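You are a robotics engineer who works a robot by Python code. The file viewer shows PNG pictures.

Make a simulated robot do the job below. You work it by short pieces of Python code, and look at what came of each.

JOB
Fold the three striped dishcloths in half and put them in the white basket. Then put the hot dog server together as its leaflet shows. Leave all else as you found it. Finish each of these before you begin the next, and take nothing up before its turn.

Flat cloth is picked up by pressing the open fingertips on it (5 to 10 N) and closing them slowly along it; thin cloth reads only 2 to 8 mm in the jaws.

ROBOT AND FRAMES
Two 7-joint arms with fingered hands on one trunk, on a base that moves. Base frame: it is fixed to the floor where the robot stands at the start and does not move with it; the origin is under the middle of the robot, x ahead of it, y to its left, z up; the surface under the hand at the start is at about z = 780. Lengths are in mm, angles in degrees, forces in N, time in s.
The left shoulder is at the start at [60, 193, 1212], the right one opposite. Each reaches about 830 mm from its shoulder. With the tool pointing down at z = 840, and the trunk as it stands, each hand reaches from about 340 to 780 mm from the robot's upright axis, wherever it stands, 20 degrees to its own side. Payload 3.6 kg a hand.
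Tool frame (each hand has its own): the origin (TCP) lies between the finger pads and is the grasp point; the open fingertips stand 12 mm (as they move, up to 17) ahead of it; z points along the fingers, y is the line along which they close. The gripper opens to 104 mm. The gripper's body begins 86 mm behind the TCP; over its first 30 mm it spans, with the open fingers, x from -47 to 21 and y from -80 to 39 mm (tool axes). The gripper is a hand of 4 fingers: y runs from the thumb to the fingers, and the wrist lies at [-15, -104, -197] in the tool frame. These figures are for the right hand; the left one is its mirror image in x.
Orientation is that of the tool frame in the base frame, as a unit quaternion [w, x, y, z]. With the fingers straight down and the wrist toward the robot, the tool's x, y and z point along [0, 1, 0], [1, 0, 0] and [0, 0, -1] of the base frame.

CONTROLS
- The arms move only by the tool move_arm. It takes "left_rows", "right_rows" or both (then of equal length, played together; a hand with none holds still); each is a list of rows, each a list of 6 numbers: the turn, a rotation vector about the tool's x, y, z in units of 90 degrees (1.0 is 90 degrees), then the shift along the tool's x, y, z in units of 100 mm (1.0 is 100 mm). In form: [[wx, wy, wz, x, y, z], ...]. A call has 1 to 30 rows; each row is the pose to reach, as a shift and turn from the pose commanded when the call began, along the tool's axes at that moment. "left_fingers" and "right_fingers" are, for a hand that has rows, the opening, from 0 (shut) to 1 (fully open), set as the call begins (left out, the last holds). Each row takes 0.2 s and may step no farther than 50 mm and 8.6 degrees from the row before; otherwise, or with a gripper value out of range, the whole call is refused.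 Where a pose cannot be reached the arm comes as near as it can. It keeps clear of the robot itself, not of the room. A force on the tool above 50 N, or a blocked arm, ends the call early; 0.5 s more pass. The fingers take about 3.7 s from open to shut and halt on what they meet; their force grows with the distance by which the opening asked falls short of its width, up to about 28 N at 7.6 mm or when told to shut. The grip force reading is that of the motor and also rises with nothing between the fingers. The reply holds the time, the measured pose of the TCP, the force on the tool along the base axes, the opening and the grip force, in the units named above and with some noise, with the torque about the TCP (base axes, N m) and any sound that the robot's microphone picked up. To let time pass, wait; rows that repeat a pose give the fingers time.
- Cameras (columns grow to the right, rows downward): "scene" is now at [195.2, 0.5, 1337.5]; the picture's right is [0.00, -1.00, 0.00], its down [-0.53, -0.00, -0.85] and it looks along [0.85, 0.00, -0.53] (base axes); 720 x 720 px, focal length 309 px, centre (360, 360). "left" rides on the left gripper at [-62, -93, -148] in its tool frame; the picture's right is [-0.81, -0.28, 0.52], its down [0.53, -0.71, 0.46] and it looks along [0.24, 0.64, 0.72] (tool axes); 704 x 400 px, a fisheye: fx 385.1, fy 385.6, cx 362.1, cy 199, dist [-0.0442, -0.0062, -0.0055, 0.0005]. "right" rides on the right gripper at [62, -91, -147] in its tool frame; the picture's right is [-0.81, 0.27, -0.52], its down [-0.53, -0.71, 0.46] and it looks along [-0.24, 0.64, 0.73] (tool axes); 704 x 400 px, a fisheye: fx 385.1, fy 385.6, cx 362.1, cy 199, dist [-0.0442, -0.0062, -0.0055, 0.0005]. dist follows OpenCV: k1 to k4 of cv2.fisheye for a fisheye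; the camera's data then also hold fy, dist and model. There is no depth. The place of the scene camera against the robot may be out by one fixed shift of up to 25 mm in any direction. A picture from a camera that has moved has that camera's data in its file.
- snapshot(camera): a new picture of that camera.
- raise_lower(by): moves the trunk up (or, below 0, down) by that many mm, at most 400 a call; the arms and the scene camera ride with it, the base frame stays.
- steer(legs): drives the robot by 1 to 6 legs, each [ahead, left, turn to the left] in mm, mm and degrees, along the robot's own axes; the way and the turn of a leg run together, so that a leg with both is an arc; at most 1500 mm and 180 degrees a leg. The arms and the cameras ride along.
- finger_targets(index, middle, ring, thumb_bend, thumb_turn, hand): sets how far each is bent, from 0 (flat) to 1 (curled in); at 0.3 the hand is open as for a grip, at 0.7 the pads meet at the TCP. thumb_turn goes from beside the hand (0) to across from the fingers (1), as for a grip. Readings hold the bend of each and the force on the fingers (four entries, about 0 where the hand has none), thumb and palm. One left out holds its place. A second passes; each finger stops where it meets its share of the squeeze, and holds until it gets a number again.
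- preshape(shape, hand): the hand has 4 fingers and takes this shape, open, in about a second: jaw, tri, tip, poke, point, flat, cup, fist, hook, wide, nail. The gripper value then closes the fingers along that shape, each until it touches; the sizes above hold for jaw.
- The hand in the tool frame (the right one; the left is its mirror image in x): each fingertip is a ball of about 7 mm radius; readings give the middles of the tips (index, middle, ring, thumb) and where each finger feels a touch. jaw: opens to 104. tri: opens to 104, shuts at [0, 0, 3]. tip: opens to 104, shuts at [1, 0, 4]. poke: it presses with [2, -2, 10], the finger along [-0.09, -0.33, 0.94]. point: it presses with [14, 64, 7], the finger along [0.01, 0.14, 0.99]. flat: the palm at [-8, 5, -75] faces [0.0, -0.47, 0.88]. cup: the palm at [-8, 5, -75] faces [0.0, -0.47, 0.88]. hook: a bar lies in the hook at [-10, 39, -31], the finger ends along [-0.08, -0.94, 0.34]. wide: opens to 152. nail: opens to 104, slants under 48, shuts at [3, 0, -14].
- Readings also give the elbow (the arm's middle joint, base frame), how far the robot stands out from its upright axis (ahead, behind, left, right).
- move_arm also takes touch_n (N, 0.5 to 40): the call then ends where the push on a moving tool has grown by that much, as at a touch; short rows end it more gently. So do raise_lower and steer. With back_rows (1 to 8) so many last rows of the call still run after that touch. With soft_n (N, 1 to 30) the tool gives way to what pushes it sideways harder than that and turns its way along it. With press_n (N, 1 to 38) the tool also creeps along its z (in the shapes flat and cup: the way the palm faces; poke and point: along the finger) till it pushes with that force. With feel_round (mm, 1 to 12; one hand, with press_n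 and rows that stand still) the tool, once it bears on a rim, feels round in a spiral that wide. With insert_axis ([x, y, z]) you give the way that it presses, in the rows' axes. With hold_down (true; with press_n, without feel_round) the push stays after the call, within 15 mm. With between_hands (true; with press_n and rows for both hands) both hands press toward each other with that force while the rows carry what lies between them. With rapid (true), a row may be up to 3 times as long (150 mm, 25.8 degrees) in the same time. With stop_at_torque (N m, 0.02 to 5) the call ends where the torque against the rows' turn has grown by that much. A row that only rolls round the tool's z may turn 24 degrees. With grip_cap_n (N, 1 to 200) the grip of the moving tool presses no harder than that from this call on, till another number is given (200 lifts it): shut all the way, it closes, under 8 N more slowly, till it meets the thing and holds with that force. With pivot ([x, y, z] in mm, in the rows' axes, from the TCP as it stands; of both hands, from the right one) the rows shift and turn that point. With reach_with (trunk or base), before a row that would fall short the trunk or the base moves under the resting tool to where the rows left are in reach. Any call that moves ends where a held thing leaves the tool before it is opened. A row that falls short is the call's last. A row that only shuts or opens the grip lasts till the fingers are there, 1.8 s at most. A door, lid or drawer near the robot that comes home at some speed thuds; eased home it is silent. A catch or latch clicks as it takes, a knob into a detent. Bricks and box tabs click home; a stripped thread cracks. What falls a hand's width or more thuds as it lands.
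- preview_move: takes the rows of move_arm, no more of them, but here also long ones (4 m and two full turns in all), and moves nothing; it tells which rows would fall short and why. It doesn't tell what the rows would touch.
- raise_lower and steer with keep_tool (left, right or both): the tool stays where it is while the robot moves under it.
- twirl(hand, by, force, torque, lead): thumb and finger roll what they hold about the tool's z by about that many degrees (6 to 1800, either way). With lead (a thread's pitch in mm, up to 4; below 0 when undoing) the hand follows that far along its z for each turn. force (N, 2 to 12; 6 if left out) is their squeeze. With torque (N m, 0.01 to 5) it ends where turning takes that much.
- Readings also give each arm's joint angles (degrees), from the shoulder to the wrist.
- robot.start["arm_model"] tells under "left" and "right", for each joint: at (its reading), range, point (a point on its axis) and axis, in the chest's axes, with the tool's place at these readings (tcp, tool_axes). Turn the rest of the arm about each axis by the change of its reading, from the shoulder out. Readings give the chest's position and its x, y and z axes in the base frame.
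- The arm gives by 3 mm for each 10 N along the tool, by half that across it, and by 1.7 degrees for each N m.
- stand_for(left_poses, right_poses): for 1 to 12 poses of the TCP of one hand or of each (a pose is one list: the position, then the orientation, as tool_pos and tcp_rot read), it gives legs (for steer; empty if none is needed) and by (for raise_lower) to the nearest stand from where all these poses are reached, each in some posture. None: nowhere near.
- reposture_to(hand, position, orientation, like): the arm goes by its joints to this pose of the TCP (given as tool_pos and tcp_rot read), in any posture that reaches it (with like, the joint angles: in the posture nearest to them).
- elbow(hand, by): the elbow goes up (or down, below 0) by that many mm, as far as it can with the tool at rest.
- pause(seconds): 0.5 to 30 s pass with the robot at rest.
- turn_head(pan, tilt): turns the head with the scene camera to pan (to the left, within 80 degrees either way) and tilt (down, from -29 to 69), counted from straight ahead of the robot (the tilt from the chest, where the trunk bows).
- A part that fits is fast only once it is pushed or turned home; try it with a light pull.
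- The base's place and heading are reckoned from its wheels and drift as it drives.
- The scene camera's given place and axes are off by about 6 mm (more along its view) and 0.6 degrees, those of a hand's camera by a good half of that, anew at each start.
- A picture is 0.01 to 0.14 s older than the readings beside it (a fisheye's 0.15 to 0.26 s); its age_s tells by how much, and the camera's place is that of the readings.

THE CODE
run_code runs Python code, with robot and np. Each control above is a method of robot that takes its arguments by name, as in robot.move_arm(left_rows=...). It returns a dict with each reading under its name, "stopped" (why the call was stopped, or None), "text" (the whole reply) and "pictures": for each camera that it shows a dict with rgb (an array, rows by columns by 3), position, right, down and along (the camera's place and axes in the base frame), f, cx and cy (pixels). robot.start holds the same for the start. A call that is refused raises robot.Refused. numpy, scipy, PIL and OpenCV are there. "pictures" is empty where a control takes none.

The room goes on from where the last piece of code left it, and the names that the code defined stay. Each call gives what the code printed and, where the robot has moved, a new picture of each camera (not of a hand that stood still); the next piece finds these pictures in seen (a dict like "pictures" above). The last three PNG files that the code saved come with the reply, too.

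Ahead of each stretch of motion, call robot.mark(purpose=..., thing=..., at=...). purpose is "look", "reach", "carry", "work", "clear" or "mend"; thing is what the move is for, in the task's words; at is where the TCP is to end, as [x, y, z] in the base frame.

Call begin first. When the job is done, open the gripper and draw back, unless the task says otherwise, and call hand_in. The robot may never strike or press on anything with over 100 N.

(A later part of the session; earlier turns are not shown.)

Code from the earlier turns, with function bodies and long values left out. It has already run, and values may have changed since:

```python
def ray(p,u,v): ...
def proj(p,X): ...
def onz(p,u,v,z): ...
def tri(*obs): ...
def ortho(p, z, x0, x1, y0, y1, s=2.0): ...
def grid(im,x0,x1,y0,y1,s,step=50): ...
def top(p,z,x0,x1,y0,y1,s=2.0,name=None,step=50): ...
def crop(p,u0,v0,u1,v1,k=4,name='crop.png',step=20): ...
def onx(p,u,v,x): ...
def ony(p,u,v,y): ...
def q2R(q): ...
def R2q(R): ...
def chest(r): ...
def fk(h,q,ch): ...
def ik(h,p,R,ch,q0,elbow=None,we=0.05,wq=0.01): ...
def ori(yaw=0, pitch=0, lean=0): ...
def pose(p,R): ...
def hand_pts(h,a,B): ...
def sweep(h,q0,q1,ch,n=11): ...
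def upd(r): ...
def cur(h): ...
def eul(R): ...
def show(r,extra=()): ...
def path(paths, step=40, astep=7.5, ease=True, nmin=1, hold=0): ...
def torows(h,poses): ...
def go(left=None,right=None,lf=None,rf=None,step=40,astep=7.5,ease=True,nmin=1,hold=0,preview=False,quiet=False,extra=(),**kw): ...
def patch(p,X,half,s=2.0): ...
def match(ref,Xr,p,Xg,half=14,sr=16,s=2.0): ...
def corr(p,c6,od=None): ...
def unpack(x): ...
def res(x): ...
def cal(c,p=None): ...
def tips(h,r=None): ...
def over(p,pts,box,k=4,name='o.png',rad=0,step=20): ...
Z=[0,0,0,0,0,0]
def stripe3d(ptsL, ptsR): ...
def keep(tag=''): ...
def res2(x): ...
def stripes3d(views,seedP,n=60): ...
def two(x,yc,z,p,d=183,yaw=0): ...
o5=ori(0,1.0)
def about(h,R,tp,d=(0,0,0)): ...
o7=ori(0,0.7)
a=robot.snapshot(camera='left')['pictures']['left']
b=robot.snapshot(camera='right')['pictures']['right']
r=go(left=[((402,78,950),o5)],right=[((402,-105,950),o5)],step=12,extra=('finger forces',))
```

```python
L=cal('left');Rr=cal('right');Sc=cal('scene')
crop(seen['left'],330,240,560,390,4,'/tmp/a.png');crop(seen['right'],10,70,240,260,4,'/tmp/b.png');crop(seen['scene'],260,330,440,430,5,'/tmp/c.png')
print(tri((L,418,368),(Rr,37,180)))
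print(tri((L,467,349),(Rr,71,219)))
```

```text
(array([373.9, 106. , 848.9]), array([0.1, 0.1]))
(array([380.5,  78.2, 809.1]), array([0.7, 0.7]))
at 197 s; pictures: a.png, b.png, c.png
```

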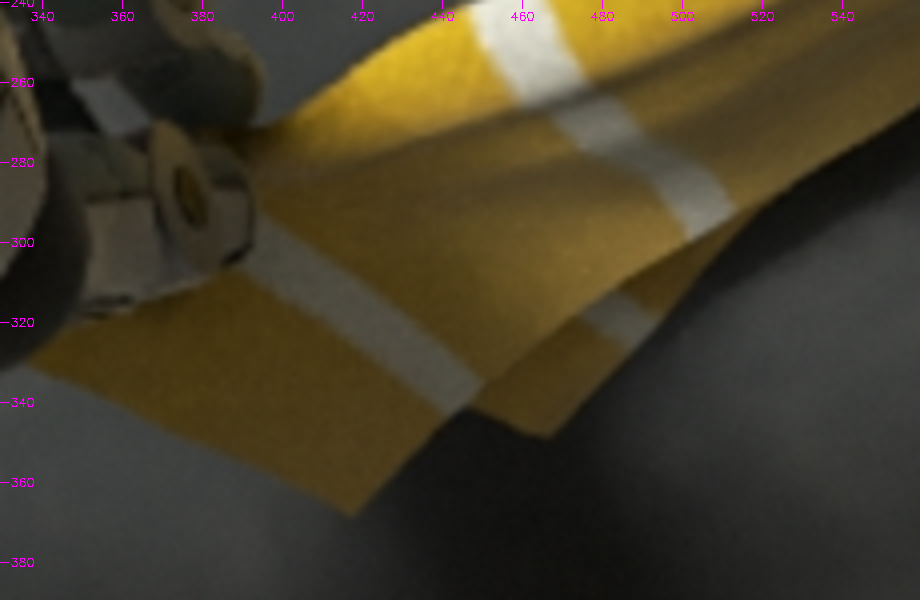

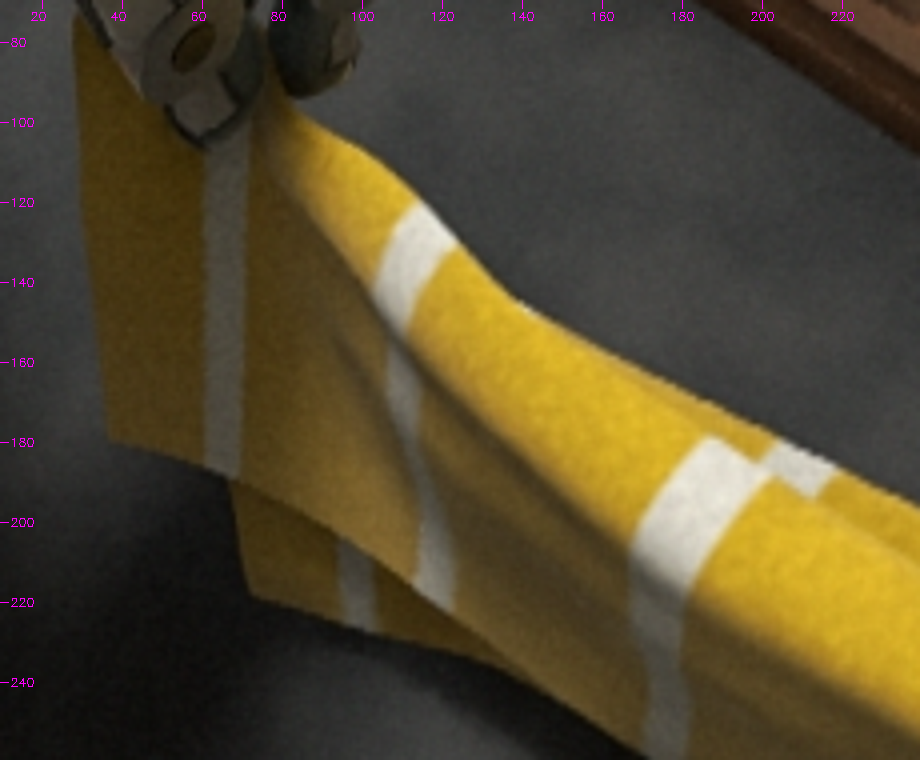

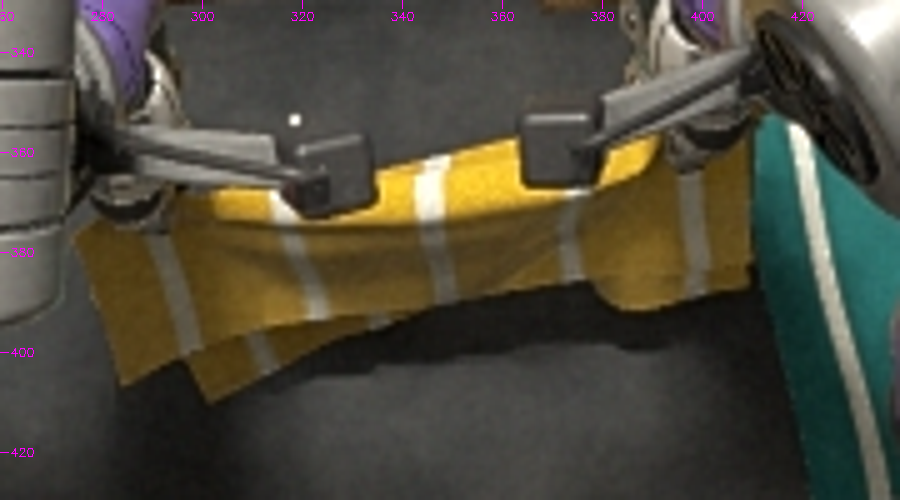

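```python
crop(seen['right'],230,240,400,370,5,'/tmp/a.png',10);crop(seen['left'],590,40,704,230,5,'/tmp/b.png',10);crop(seen['scene'],370,350,425,400,14,'/tmp/c.png',5);None
```

```text
at 197 s; pictures: a.png, b.png, c.png
```

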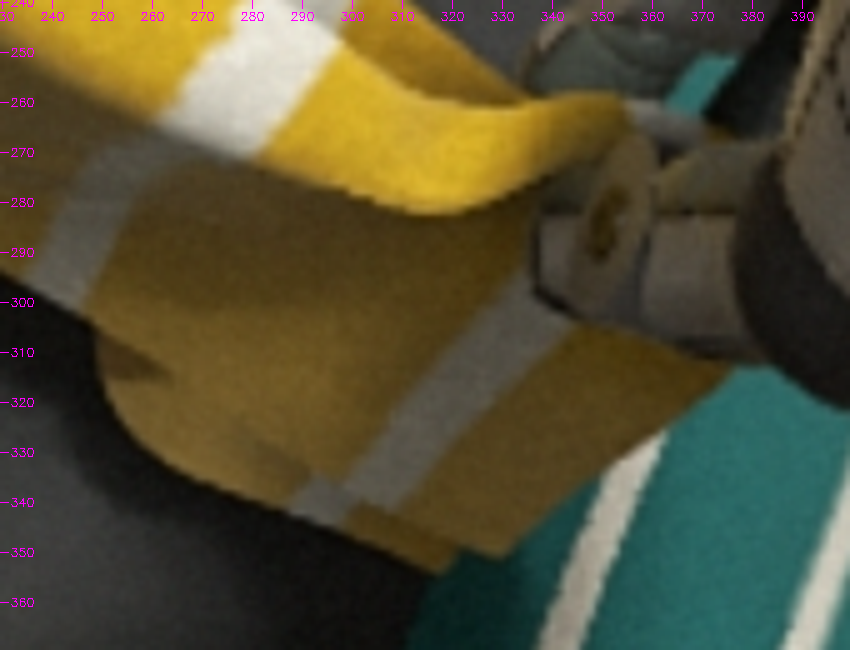

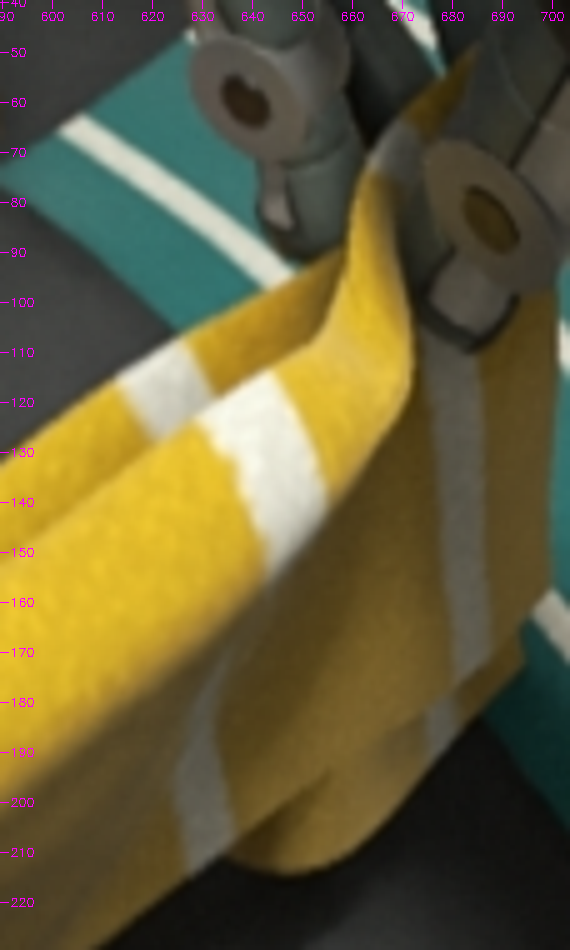

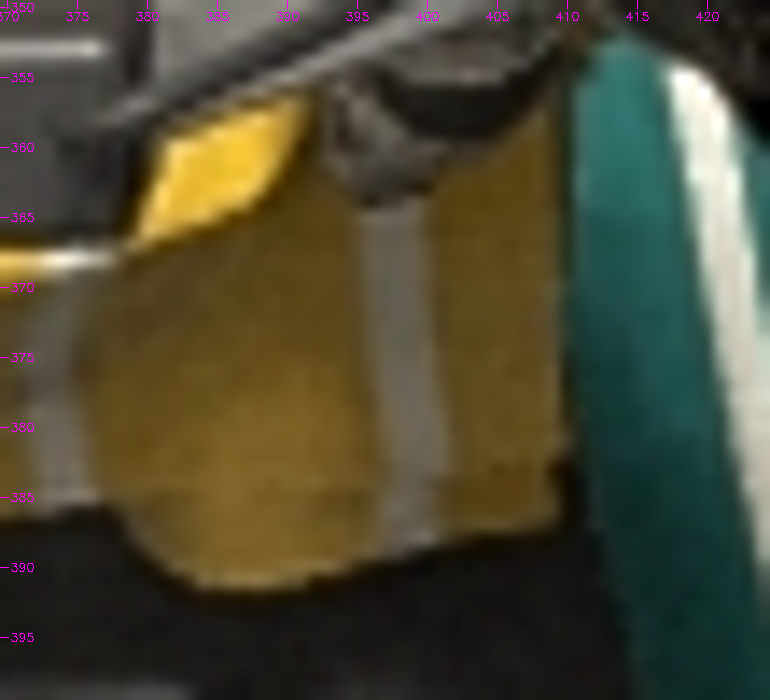

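```python
print('near R',tri((Rr,330,351),(L,699,158),(Sc,410,382)))
print('far R',tri((Rr,318,354),(L,694,171),(Sc,409.5,386.5)))
print('near L',tri((L,418,368),(Rr,37,180),(Sc,283.5,406.5)))
print('far L',tri((L,467,349),(Rr,72,218),(Sc,301,410)))
print('near mid stripe bottom',tri((L,573,255),(Rr,176,262),(Sc,349,390)))
print('crest mid',tri((L,547,172),(Rr,187,184),(Sc,346,361)))
```

```text
near R (array([ 381.3, -136.6,  869.4]), array([0.1, 0.2, 0.1]))
far R (array([ 383.2, -139. ,  846.5]), array([0.7, 0.7, 0.5]))
near L (array([375.6, 108.2, 845.6]), array([1.1, 0.8, 1.8]))
far L (array([383.8,  81.4, 800.7]), array([1.4, 0.3, 1.5]))
near mid stripe bottom (array([386.8, -19.7, 858.7]), array([0.5, 0.7, 1. ]))
crest mid (array([385.1, -15.4, 963.5]), array([1.8, 4.7, 3.5]))
at 197 s; pictures: none, as the robot has not moved
```

```python
robot.mark(purpose='mend',thing='yellow dishcloth',at=[335,-14,797])
wp=[(470,950),(478,938),(440,886),(385,832),(345,803),(335,797)]
Lw=[((x,78,z),o5) for x,z in wp]; Rw=[((x,-105,max(z,800)),o5) for x,z in wp]
go(left=Lw,right=Rw,step=18,preview=True)
r=go(left=Lw,right=Rw,step=18)
```

```text
17 rows: every row is in reach
left fingertips at the last pose, as now bent (base frame): [[335.0, 70.0, 795.0], [333.0, 89.0, 796.0], [335.0, 105.0, 796.0], [322.0, 76.0, 795.0]]
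right fingertips at the last pose, as now bent (base frame): [[334.0, -97.0, 797.0], [338.0, -116.0, 797.0], [335.0, -132.0, 799.0], [320.0, -104.0, 797.0]]
t 201.4 stopped None | base [25.2, 1.9, -0.1] chest [9.6, 2.8, 1312.7] out [360.0, 260.0, 420.0, 330.0]
  left [334.9, 77.1, 798.0] ypl [-0.2  1.2  0.2] F [-0.4, -0.6, 1.5] w 0.0 g 12.1 elb [244.0, 345.0, 1136.0] q [61, 34, -116, 112, 0, -75, 112]
  right [335.0, -104.8, 800.5] ypl [ 0.   1.  -0.3] F [0.1, 0.3, -0.4] w 2.5 g 12.2 elb [-26.0, -261.0, 1010.0] q [-7, 16, -26, 114, -14, -60, 35]
  * left joints allow a turn about the tool's z of [350.0, -100.0]
  * right joints allow a turn about the tool's z of [10.0, -280.0]
at 201 s; pictures: scene, right, left
```

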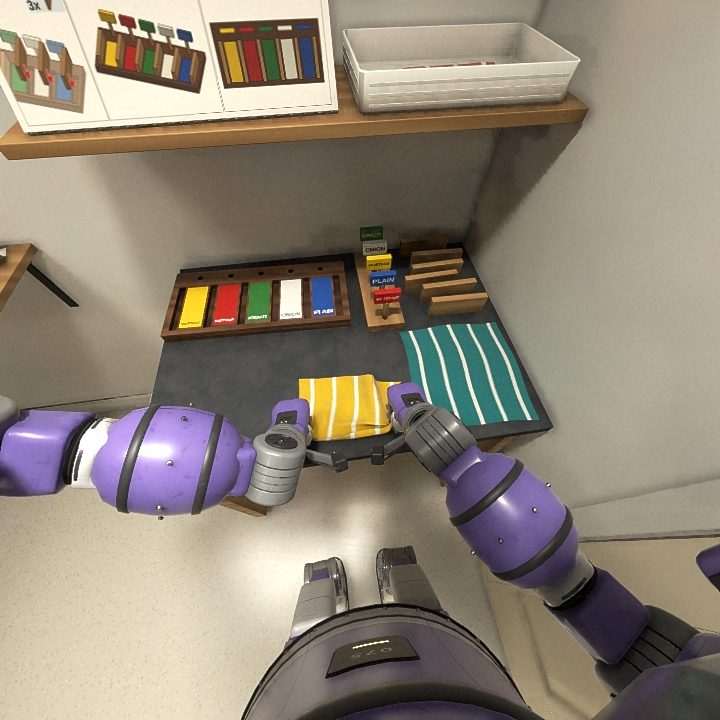

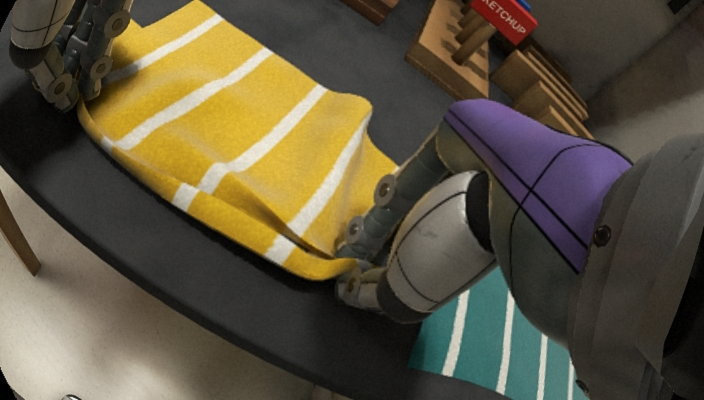

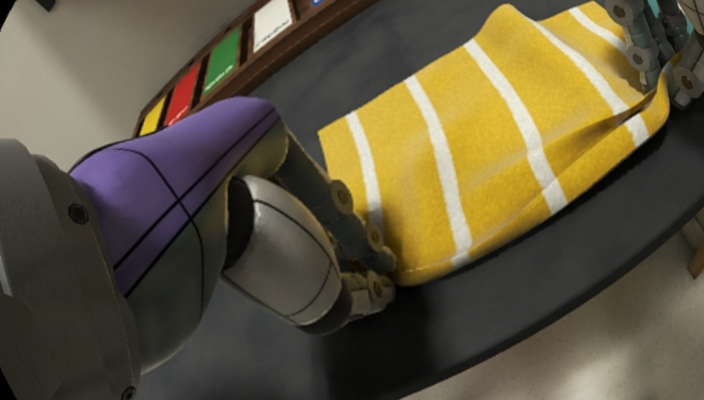

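```python
top(cal('scene'),783,270,520,-180,160,3,'/tmp/a.png');top(cal('right'),783,270,520,-180,160,3,'/tmp/b.png');top(cal('left'),783,270,520,-180,160,3,'/tmp/c.png');None
```

```text
at 201 s; pictures: a.png, b.png, c.png
```

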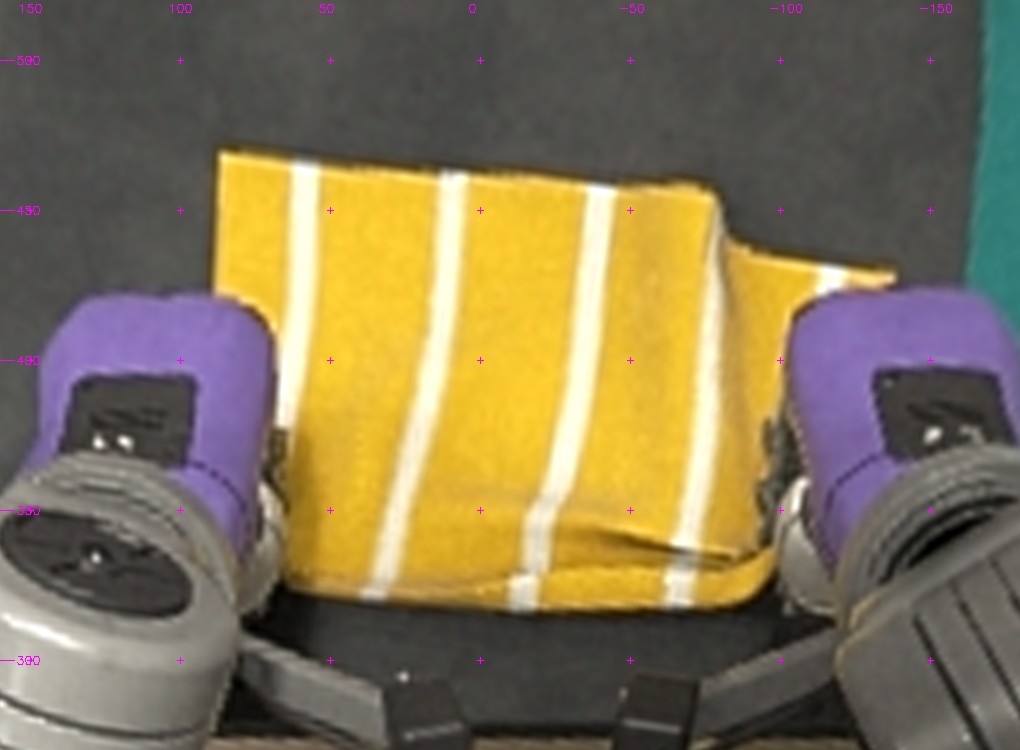

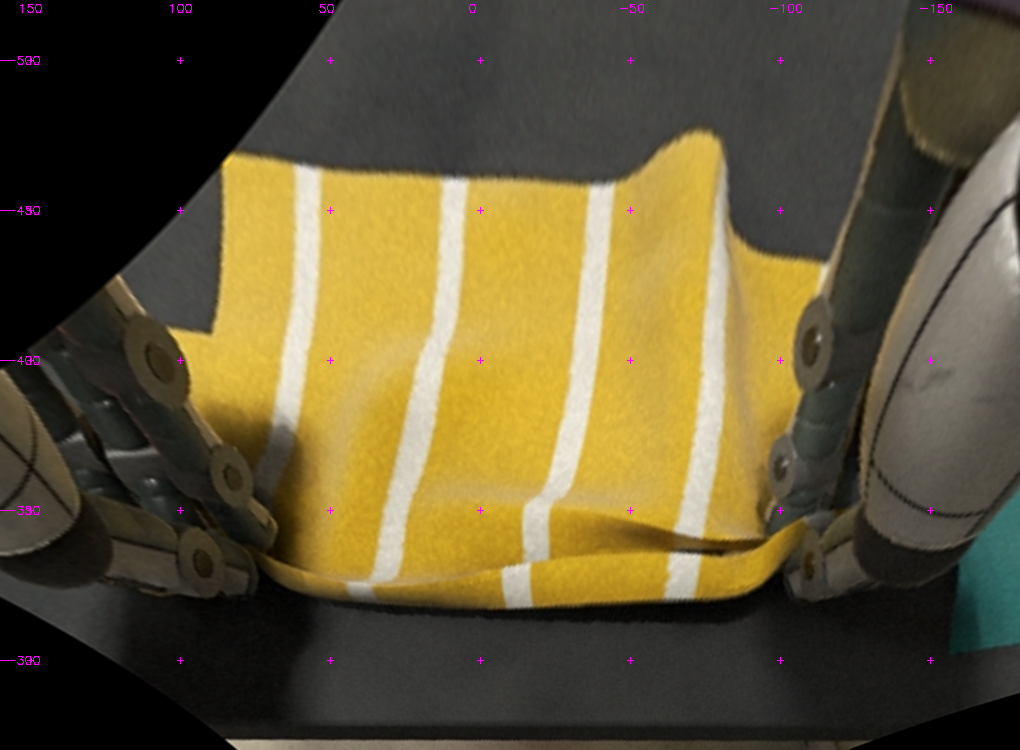

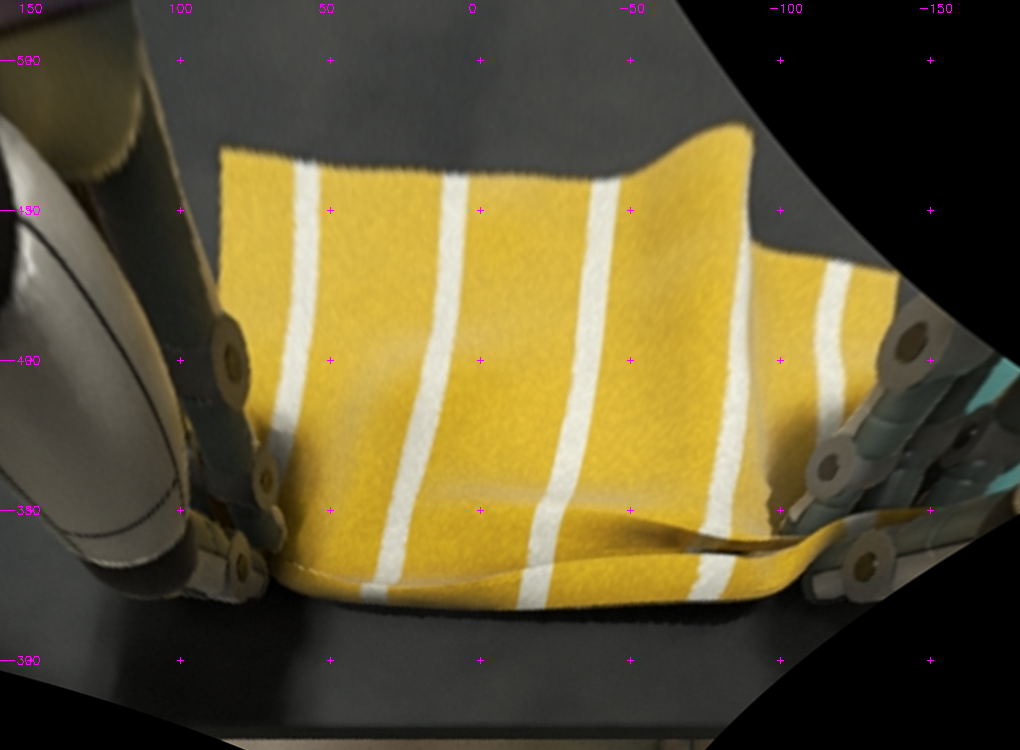

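```python
robot.mark(purpose='mend',thing='yellow dishcloth',at=[346,60,793])
o8=ori(0,1.3)
r=go(left=[((338,76,801),o8),((345,66,802),o8),((346.5,61,800),o8),((346.5,60,797),o8)],lf=0.59,nmin=10,extra=('fingertips','moment'),grip_cap_n=200)
a=corr('right',robot.snapshot(camera='right')['pictures']['right']) if False else None
```

```text
t 203.6 stopped None | base [25.2, 1.9, -0.1] chest [9.7, 2.8, 1312.7] out [390.0, 260.0, 400.0, 330.0]
  left [347.1, 60.3, 796.1] ypl [0.2 1.1 0. ] F [0.0, 0.0, -0.2] w 61.6 g 0.0 elb [250.0, 329.0, 1130.0] q [61, 30, -114, 108, 2, -75, 111]
      fingertips [[-5.6, 37.6, 4.1], [11.5, 38.0, 2.7], [26.9, 38.2, 0.6], [0.0, -38.3, 2.6]]
      moment [-0.01, -0.01, 0.0]
  right [335.2, -104.7, 800.6] ypl [ 0.   1.  -0.3] F [0.1, 0.4, -0.5] w 2.5 g 12.2 elb [-26.0, -261.0, 1010.0] q [-7, 16, -26, 114, -14, -60, 35]
      fingertips [[8.4, -1.2, 2.8], [-11.5, 2.8, 2.6], [-26.7, 0.3, 1.1], [1.0, -15.0, 3.0]]
      moment [-0.03, -0.05, -0.03]
  * left joints allow a turn about the tool's z of [350.0, -100.0]
at 204 s; pictures: scene, left
```

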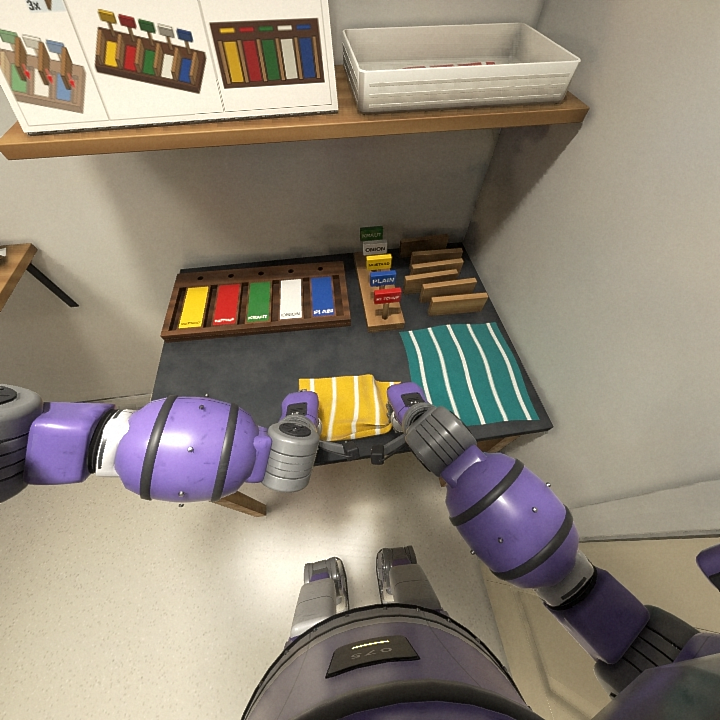

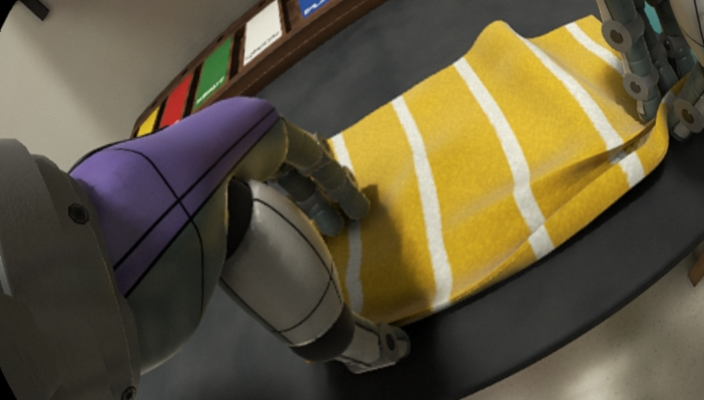

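```python
def snap(c): return cal(c,robot.snapshot(camera=c)['pictures'][c])
p=snap('right');top(p,783,270,520,-180,160,3,'/tmp/b.png');crop(p,0,0,260,220,4,'/tmp/a.png');top(cal('left'),783,270,520,-180,160,3,'/tmp/c.png');None
```

```text
at 204 s; pictures: b.png, a.png, c.png
```

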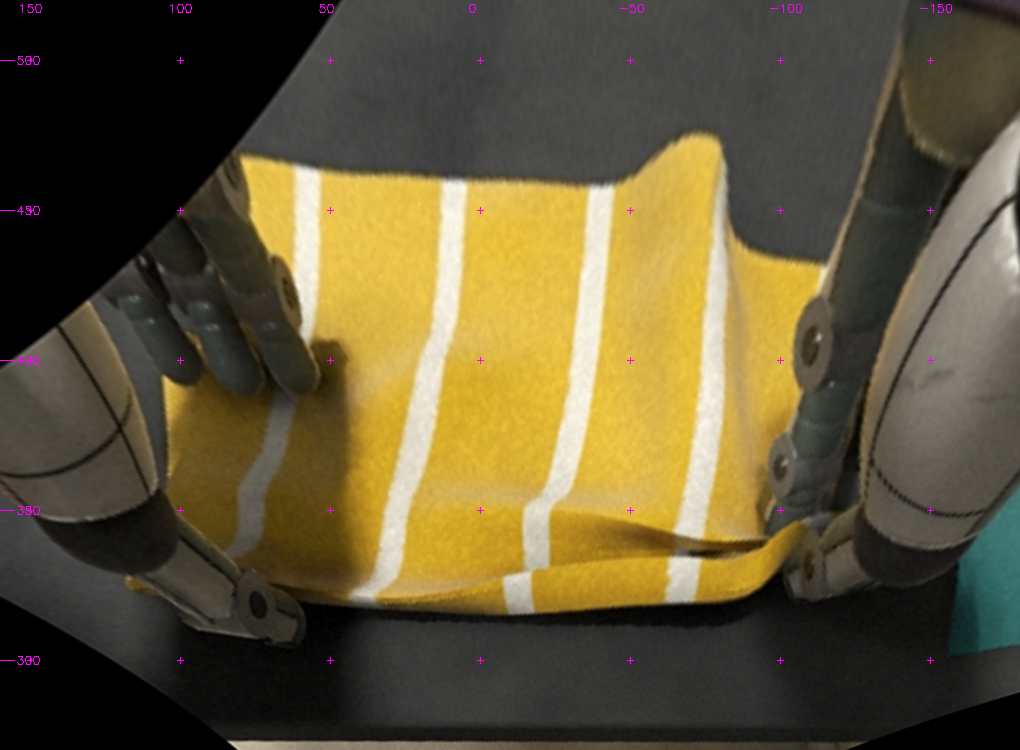

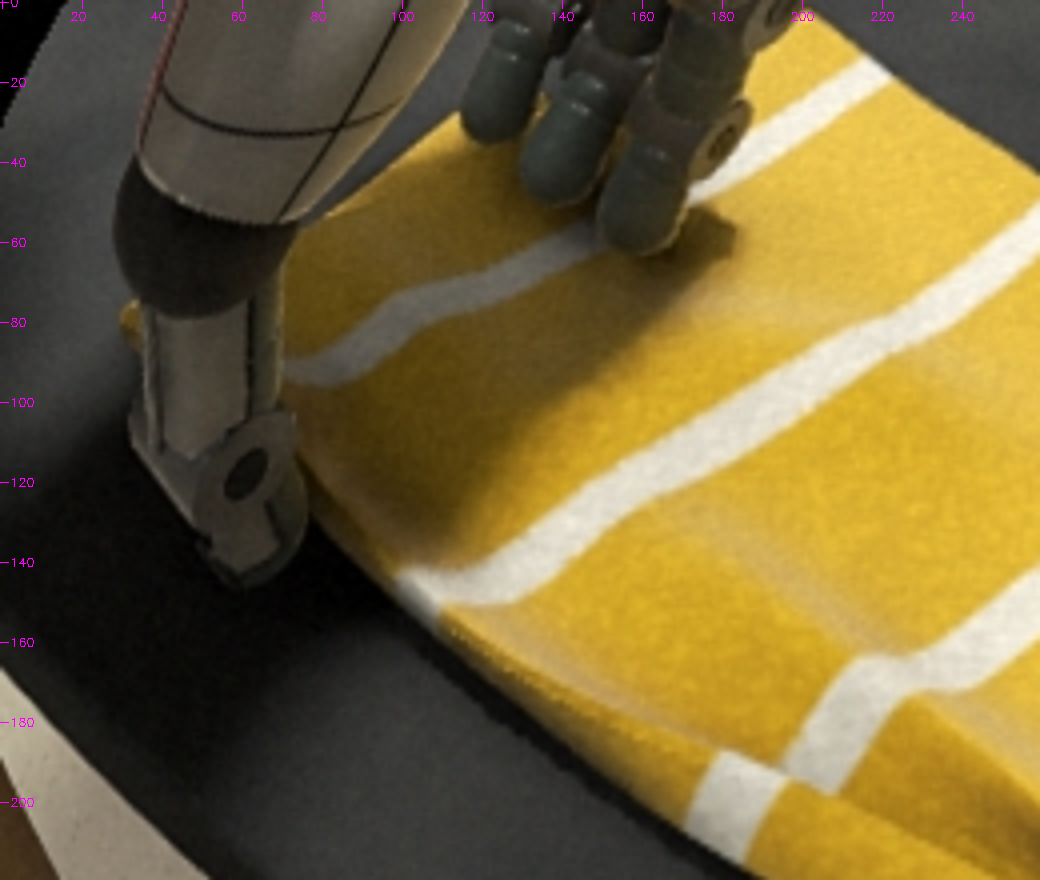

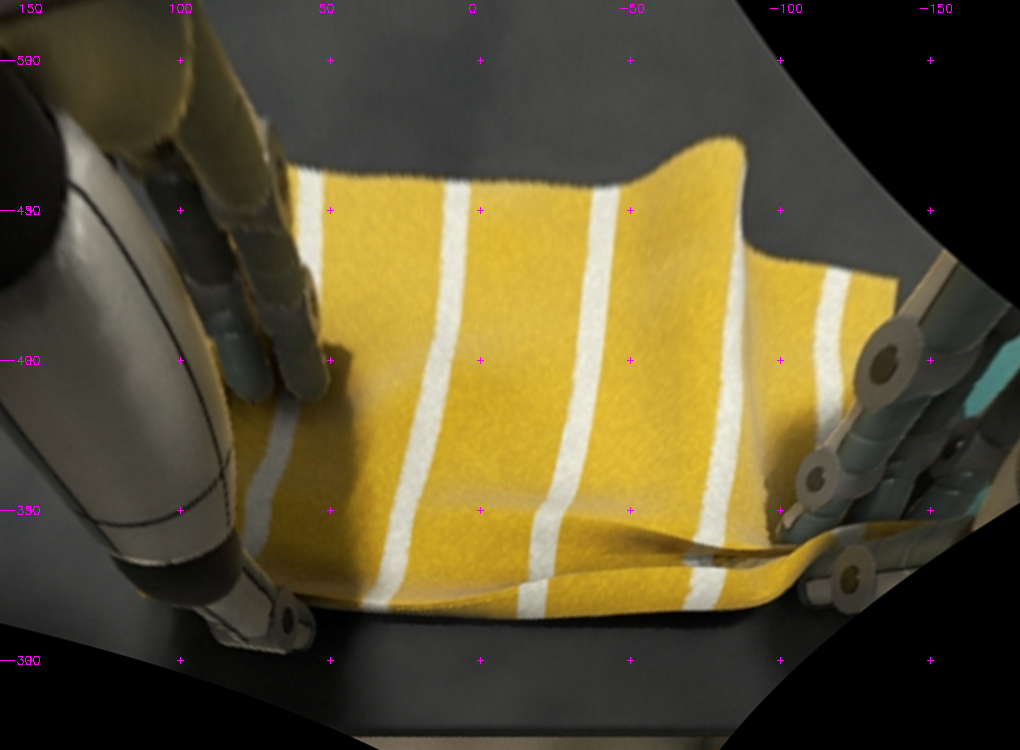

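```python
robot.mark(purpose='mend',thing='yellow dishcloth',at=[320,60,792])
r=go(left=[((346.5,60,790),o8)],step=3,ease=False,touch_n=2.5,extra=('moment','finger forces'))
p0,R0=cur('left');print(p0)
```

```text
t 204.9 stopped stopped in row 3 (left hand): the force on the tool changed by as much as was asked; the commanded pose now lies on the row's line, as far along as the tool got | base [25.2, 1.9, -0.1] chest [9.5, 2.9, 1312.7] out [390.0, 260.0, 400.0, 330.0]
  left [346.6, 60.5, 793.2] ypl [0.2 1.3 0. ] F [0.2, 1.3, 1.7] w 61.9 g 0.1 elb [249.0, 328.0, 1128.0] q [60, 30, -114, 108, 2, -75, 111]
      moment [-0.05, -0.04, -0.01]
      finger forces [0.0, 0.0, 0.0, 0.0, 0.0, 0.1]
  right [335.0, -104.7, 800.6] ypl [ 0.   1.  -0.3] F [0.0, 0.3, -0.5] w 2.5 g 12.8 elb [-26.0, -261.0, 1010.0] q [-7, 16, -26, 114, -14, -60, 35]
      moment [-0.02, -0.07, -0.02]
      finger forces [0.0, 0.1, 0.1, 0.1, 0.0, 0.0]
  * left joints allow a turn about the tool's z of [350.0, -100.0]
  * stopped in row 3 (left hand) the force on the tool changed by as much as was asked; the commanded pose now lies on the row's line, as far along as the tool got
[346.6  60.5 793.2]
at 205 s; pictures: scene
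```

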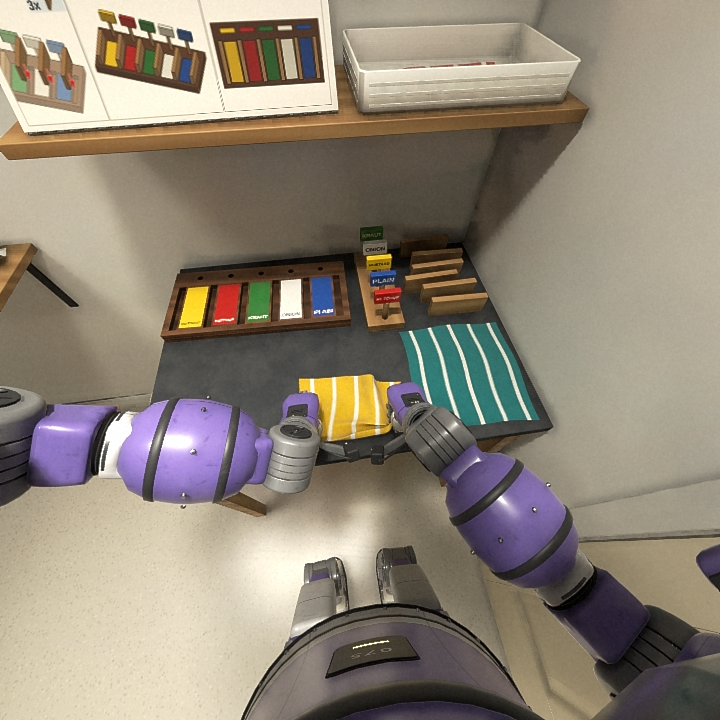

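```python
rows=[[0,0,0,0,-0.15*(i+1)/7,0] for i in range(7)]
r=upd(robot.move_arm(left_rows=rows,left_fingers=0.28,press_n=3,grip_cap_n=7.8))
show(r,('moment','fingertips'))
p=snap('right');top(p,783,270,520,-180,160,3,'/tmp/b.png');crop(p,0,0,260,220,4,'/tmp/a.png');None
```

```text
t 206.8 stopped None | base [25.2, 1.9, -0.1] chest [9.4, 2.8, 1312.7] out [360.0, 260.0, 400.0, 330.0]
  left [331.8, 59.9, 792.8] ypl [0.2 1.4 0.1] F [0.8, 0.1, 4.3] w 22.4 g 1.1 elb [243.0, 330.0, 1123.0] q [59, 30, -115, 110, 0, -77, 112]
      moment [-0.05, -0.12, 0.0]
      fingertips [[-6.4, 17.3, 4.0], [11.2, 17.6, 2.3], [26.7, 12.5, -0.6], [-0.2, -17.4, 2.5]]
  right [335.0, -104.7, 800.6] ypl [ 0.   1.  -0.3] F [0.1, 0.4, -0.5] w 2.5 g 11.5 elb [-26.0, -261.0, 1010.0] q [-7, 16, -26, 114, -14, -60, 35]
      moment [-0.04, -0.05, -0.03]
      fingertips [[8.4, -1.2, 2.8], [-11.5, 2.8, 2.6], [-26.7, 0.3, 1.1], [1.0, -15.0, 3.0]]
  * left joints allow a turn about the tool's z of [290.0, -40.0]
at 207 s; pictures: scene, left, b.png, a.png
```

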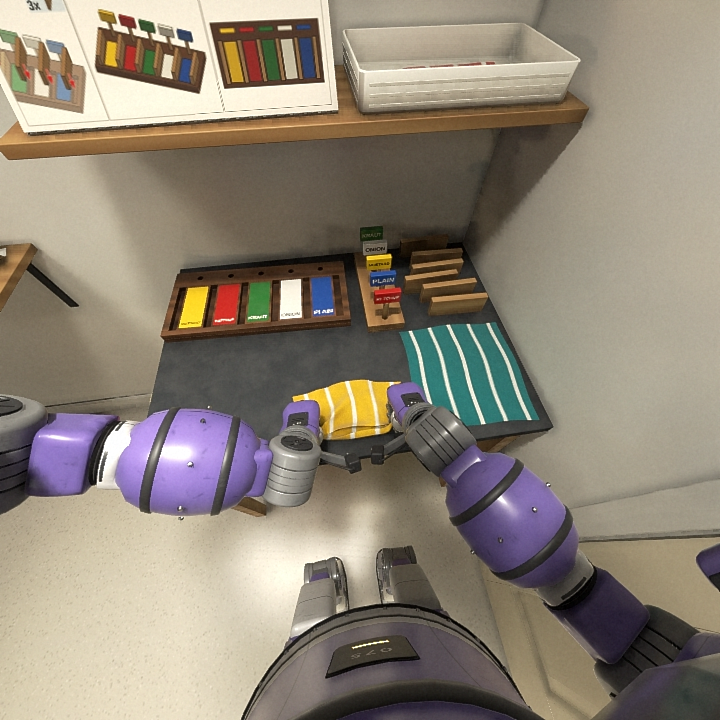

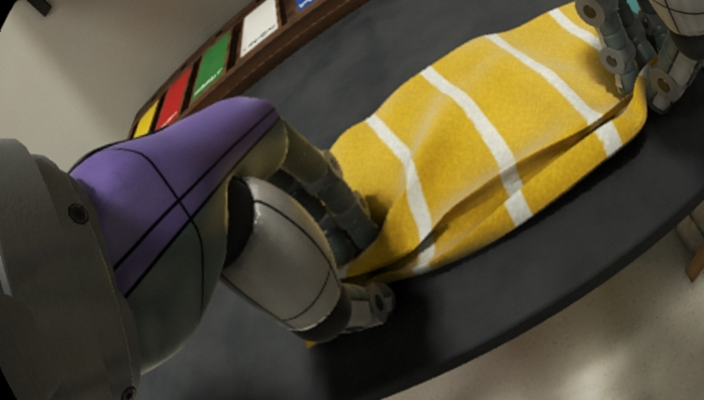

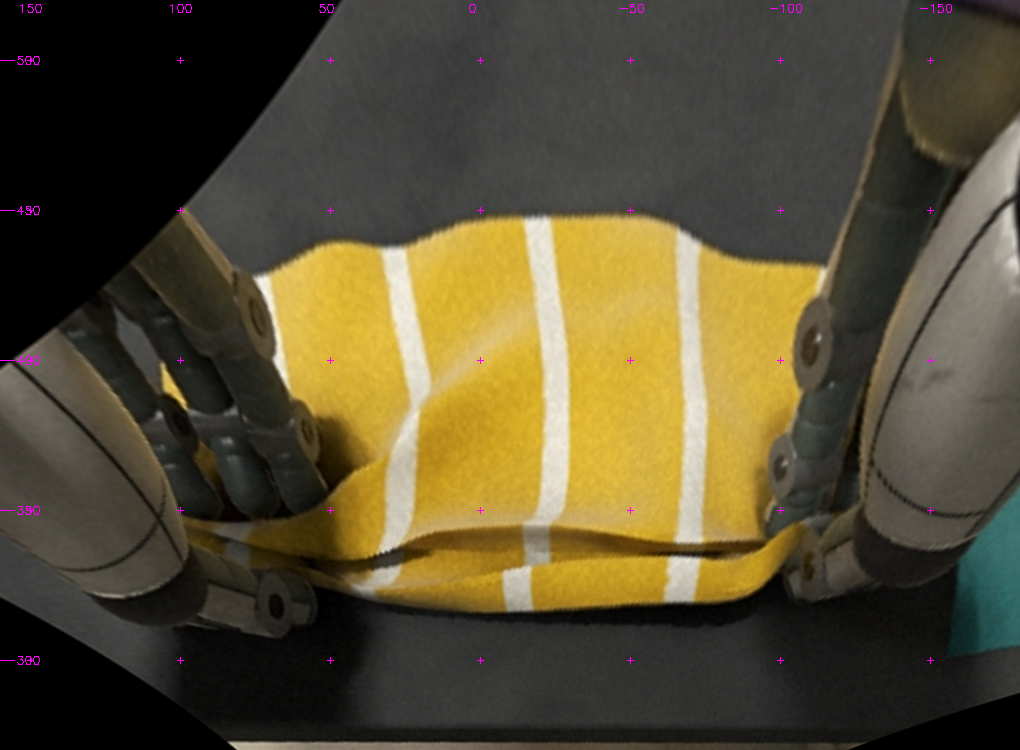

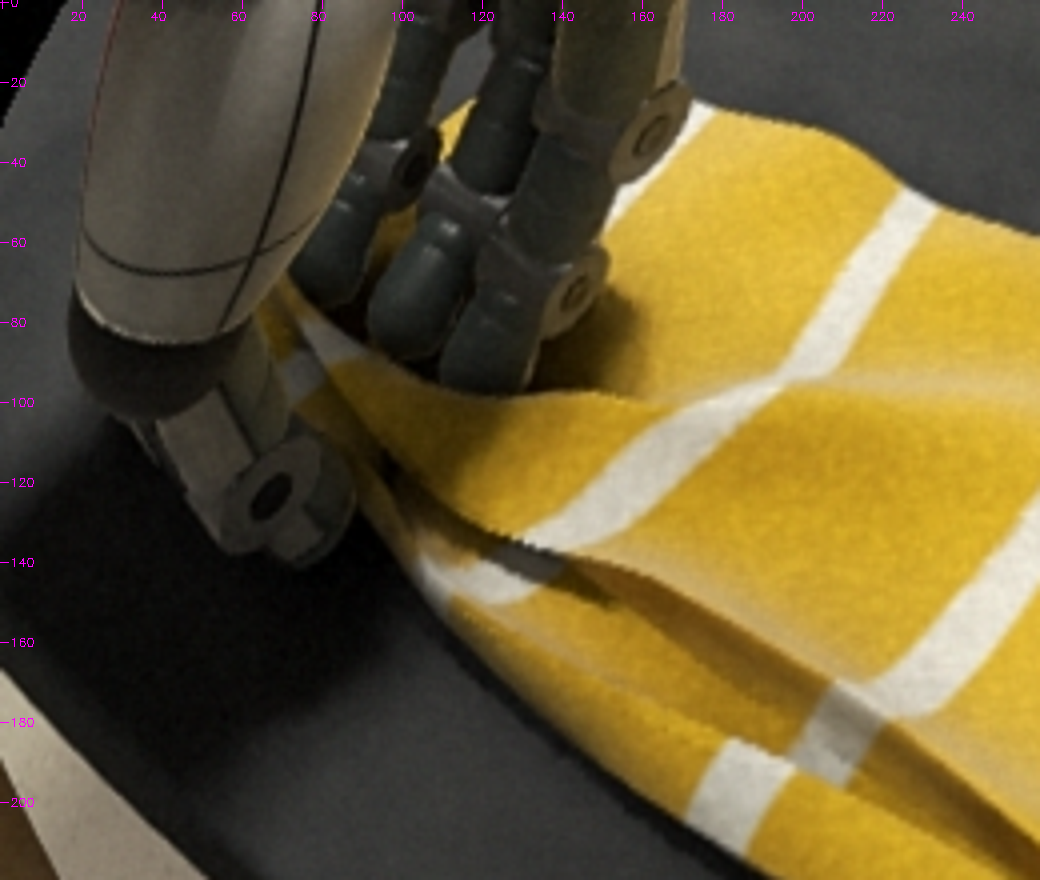

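```python
top(cal('scene'),783,270,520,-180,160,3,'/tmp/a.png');top(cal('left'),783,270,520,-180,160,3,'/tmp/c.png');None
```

```text
at 207 s; pictures: a.png, c.png
```

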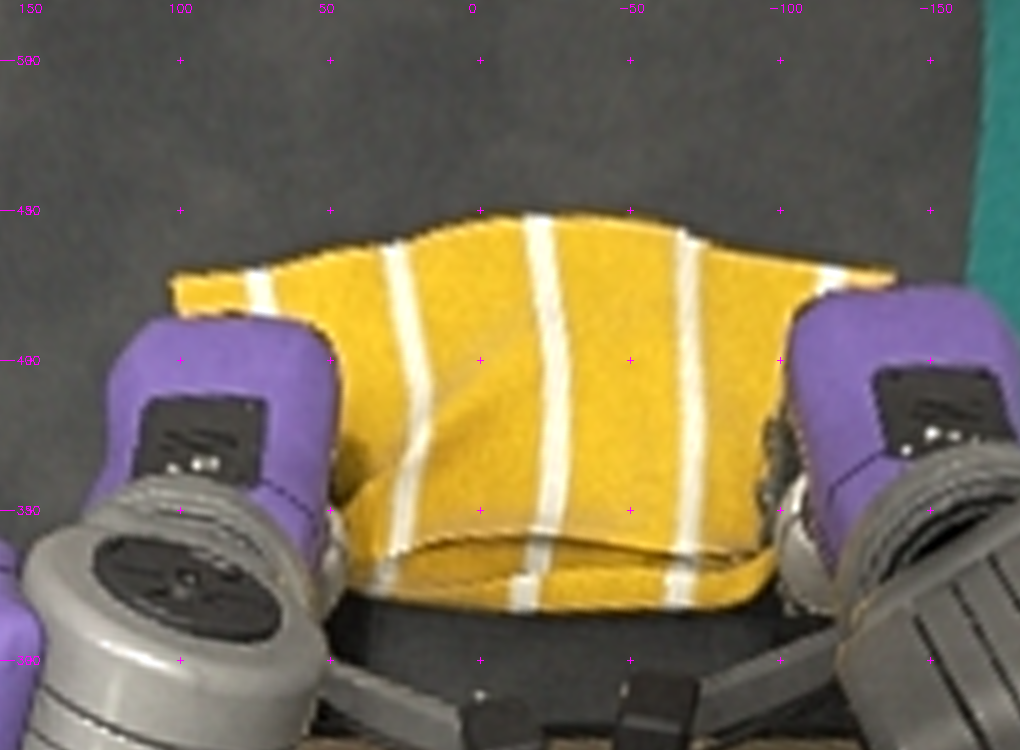

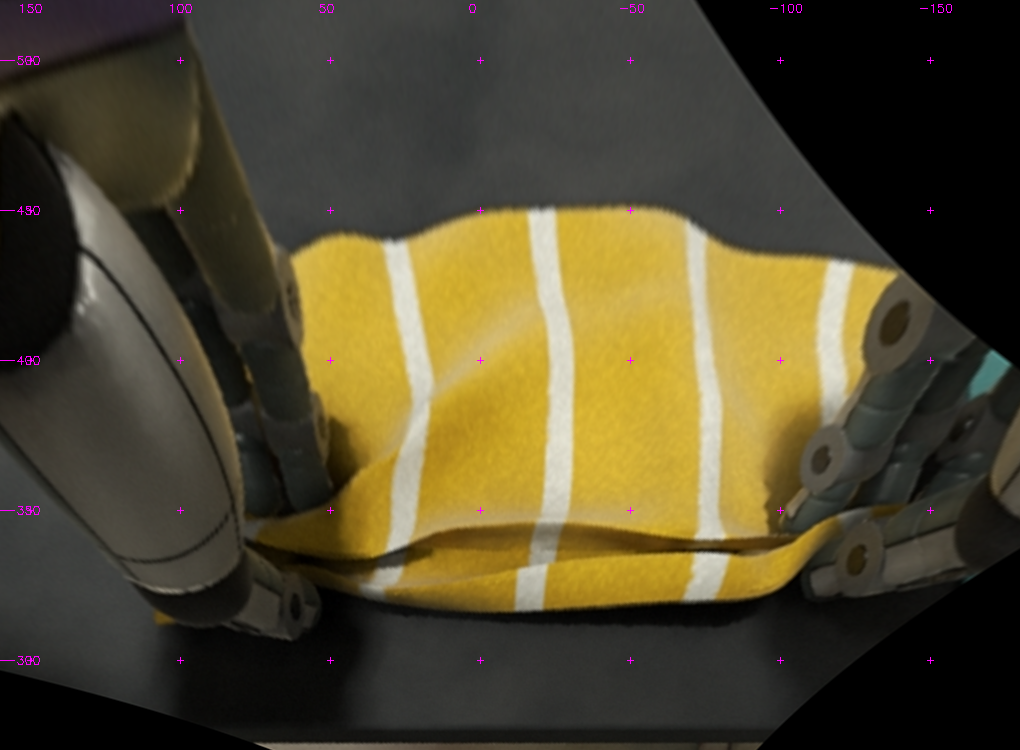

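```python
rows=[[0,0,0,0,-0.07*min(i+1,4)/4,0] for i in range(6)]
r=upd(robot.move_arm(left_rows=rows,left_fingers=0,press_n=3,grip_cap_n=12))
show(r,('moment','fingertips'))
p=snap('right');top(p,783,270,520,-180,160,3,'/tmp/b.png');crop(p,0,0,260,220,4,'/tmp/a.png');None
```

```text
t 208.5 stopped None | base [25.2, 1.9, -0.1] chest [9.7, 2.8, 1312.7] out [360.0, 260.0, 400.0, 330.0]
  left [325.7, 60.3, 792.7] ypl [0.2 1.5 0. ] F [1.0, -0.2, 3.4] w 12.3 g 11.7 elb [241.0, 331.0, 1121.0] q [58, 31, -115, 110, -1, -78, 112]
      moment [0.01, -0.07, 0.01]
      fingertips [[-6.0, 10.1, 3.0], [11.2, 9.1, 3.2], [27.0, 8.1, 0.4], [-1.3, -5.9, -0.1]]
  right [335.1, -104.7, 800.5] ypl [ 0.   1.  -0.3] F [0.1, 0.4, -0.5] w 2.5 g 12.6 elb [-26.0, -261.0, 1010.0] q [-7, 16, -26, 114, -14, -60, 35]
      moment [-0.02, -0.06, -0.02]
      fingertips [[8.4, -1.2, 2.8], [-11.5, 2.8, 2.6], [-26.7, 0.3, 1.1], [1.0, -15.0, 3.0]]
  * left_mean force [1.5, -0.52, 3.84]
  * right_mean force [0.09, 0.41, -0.48]
  * left joints allow a turn about the tool's z of [280.0, -40.0]
at 208 s; pictures: scene, left, b.png, a.png
```

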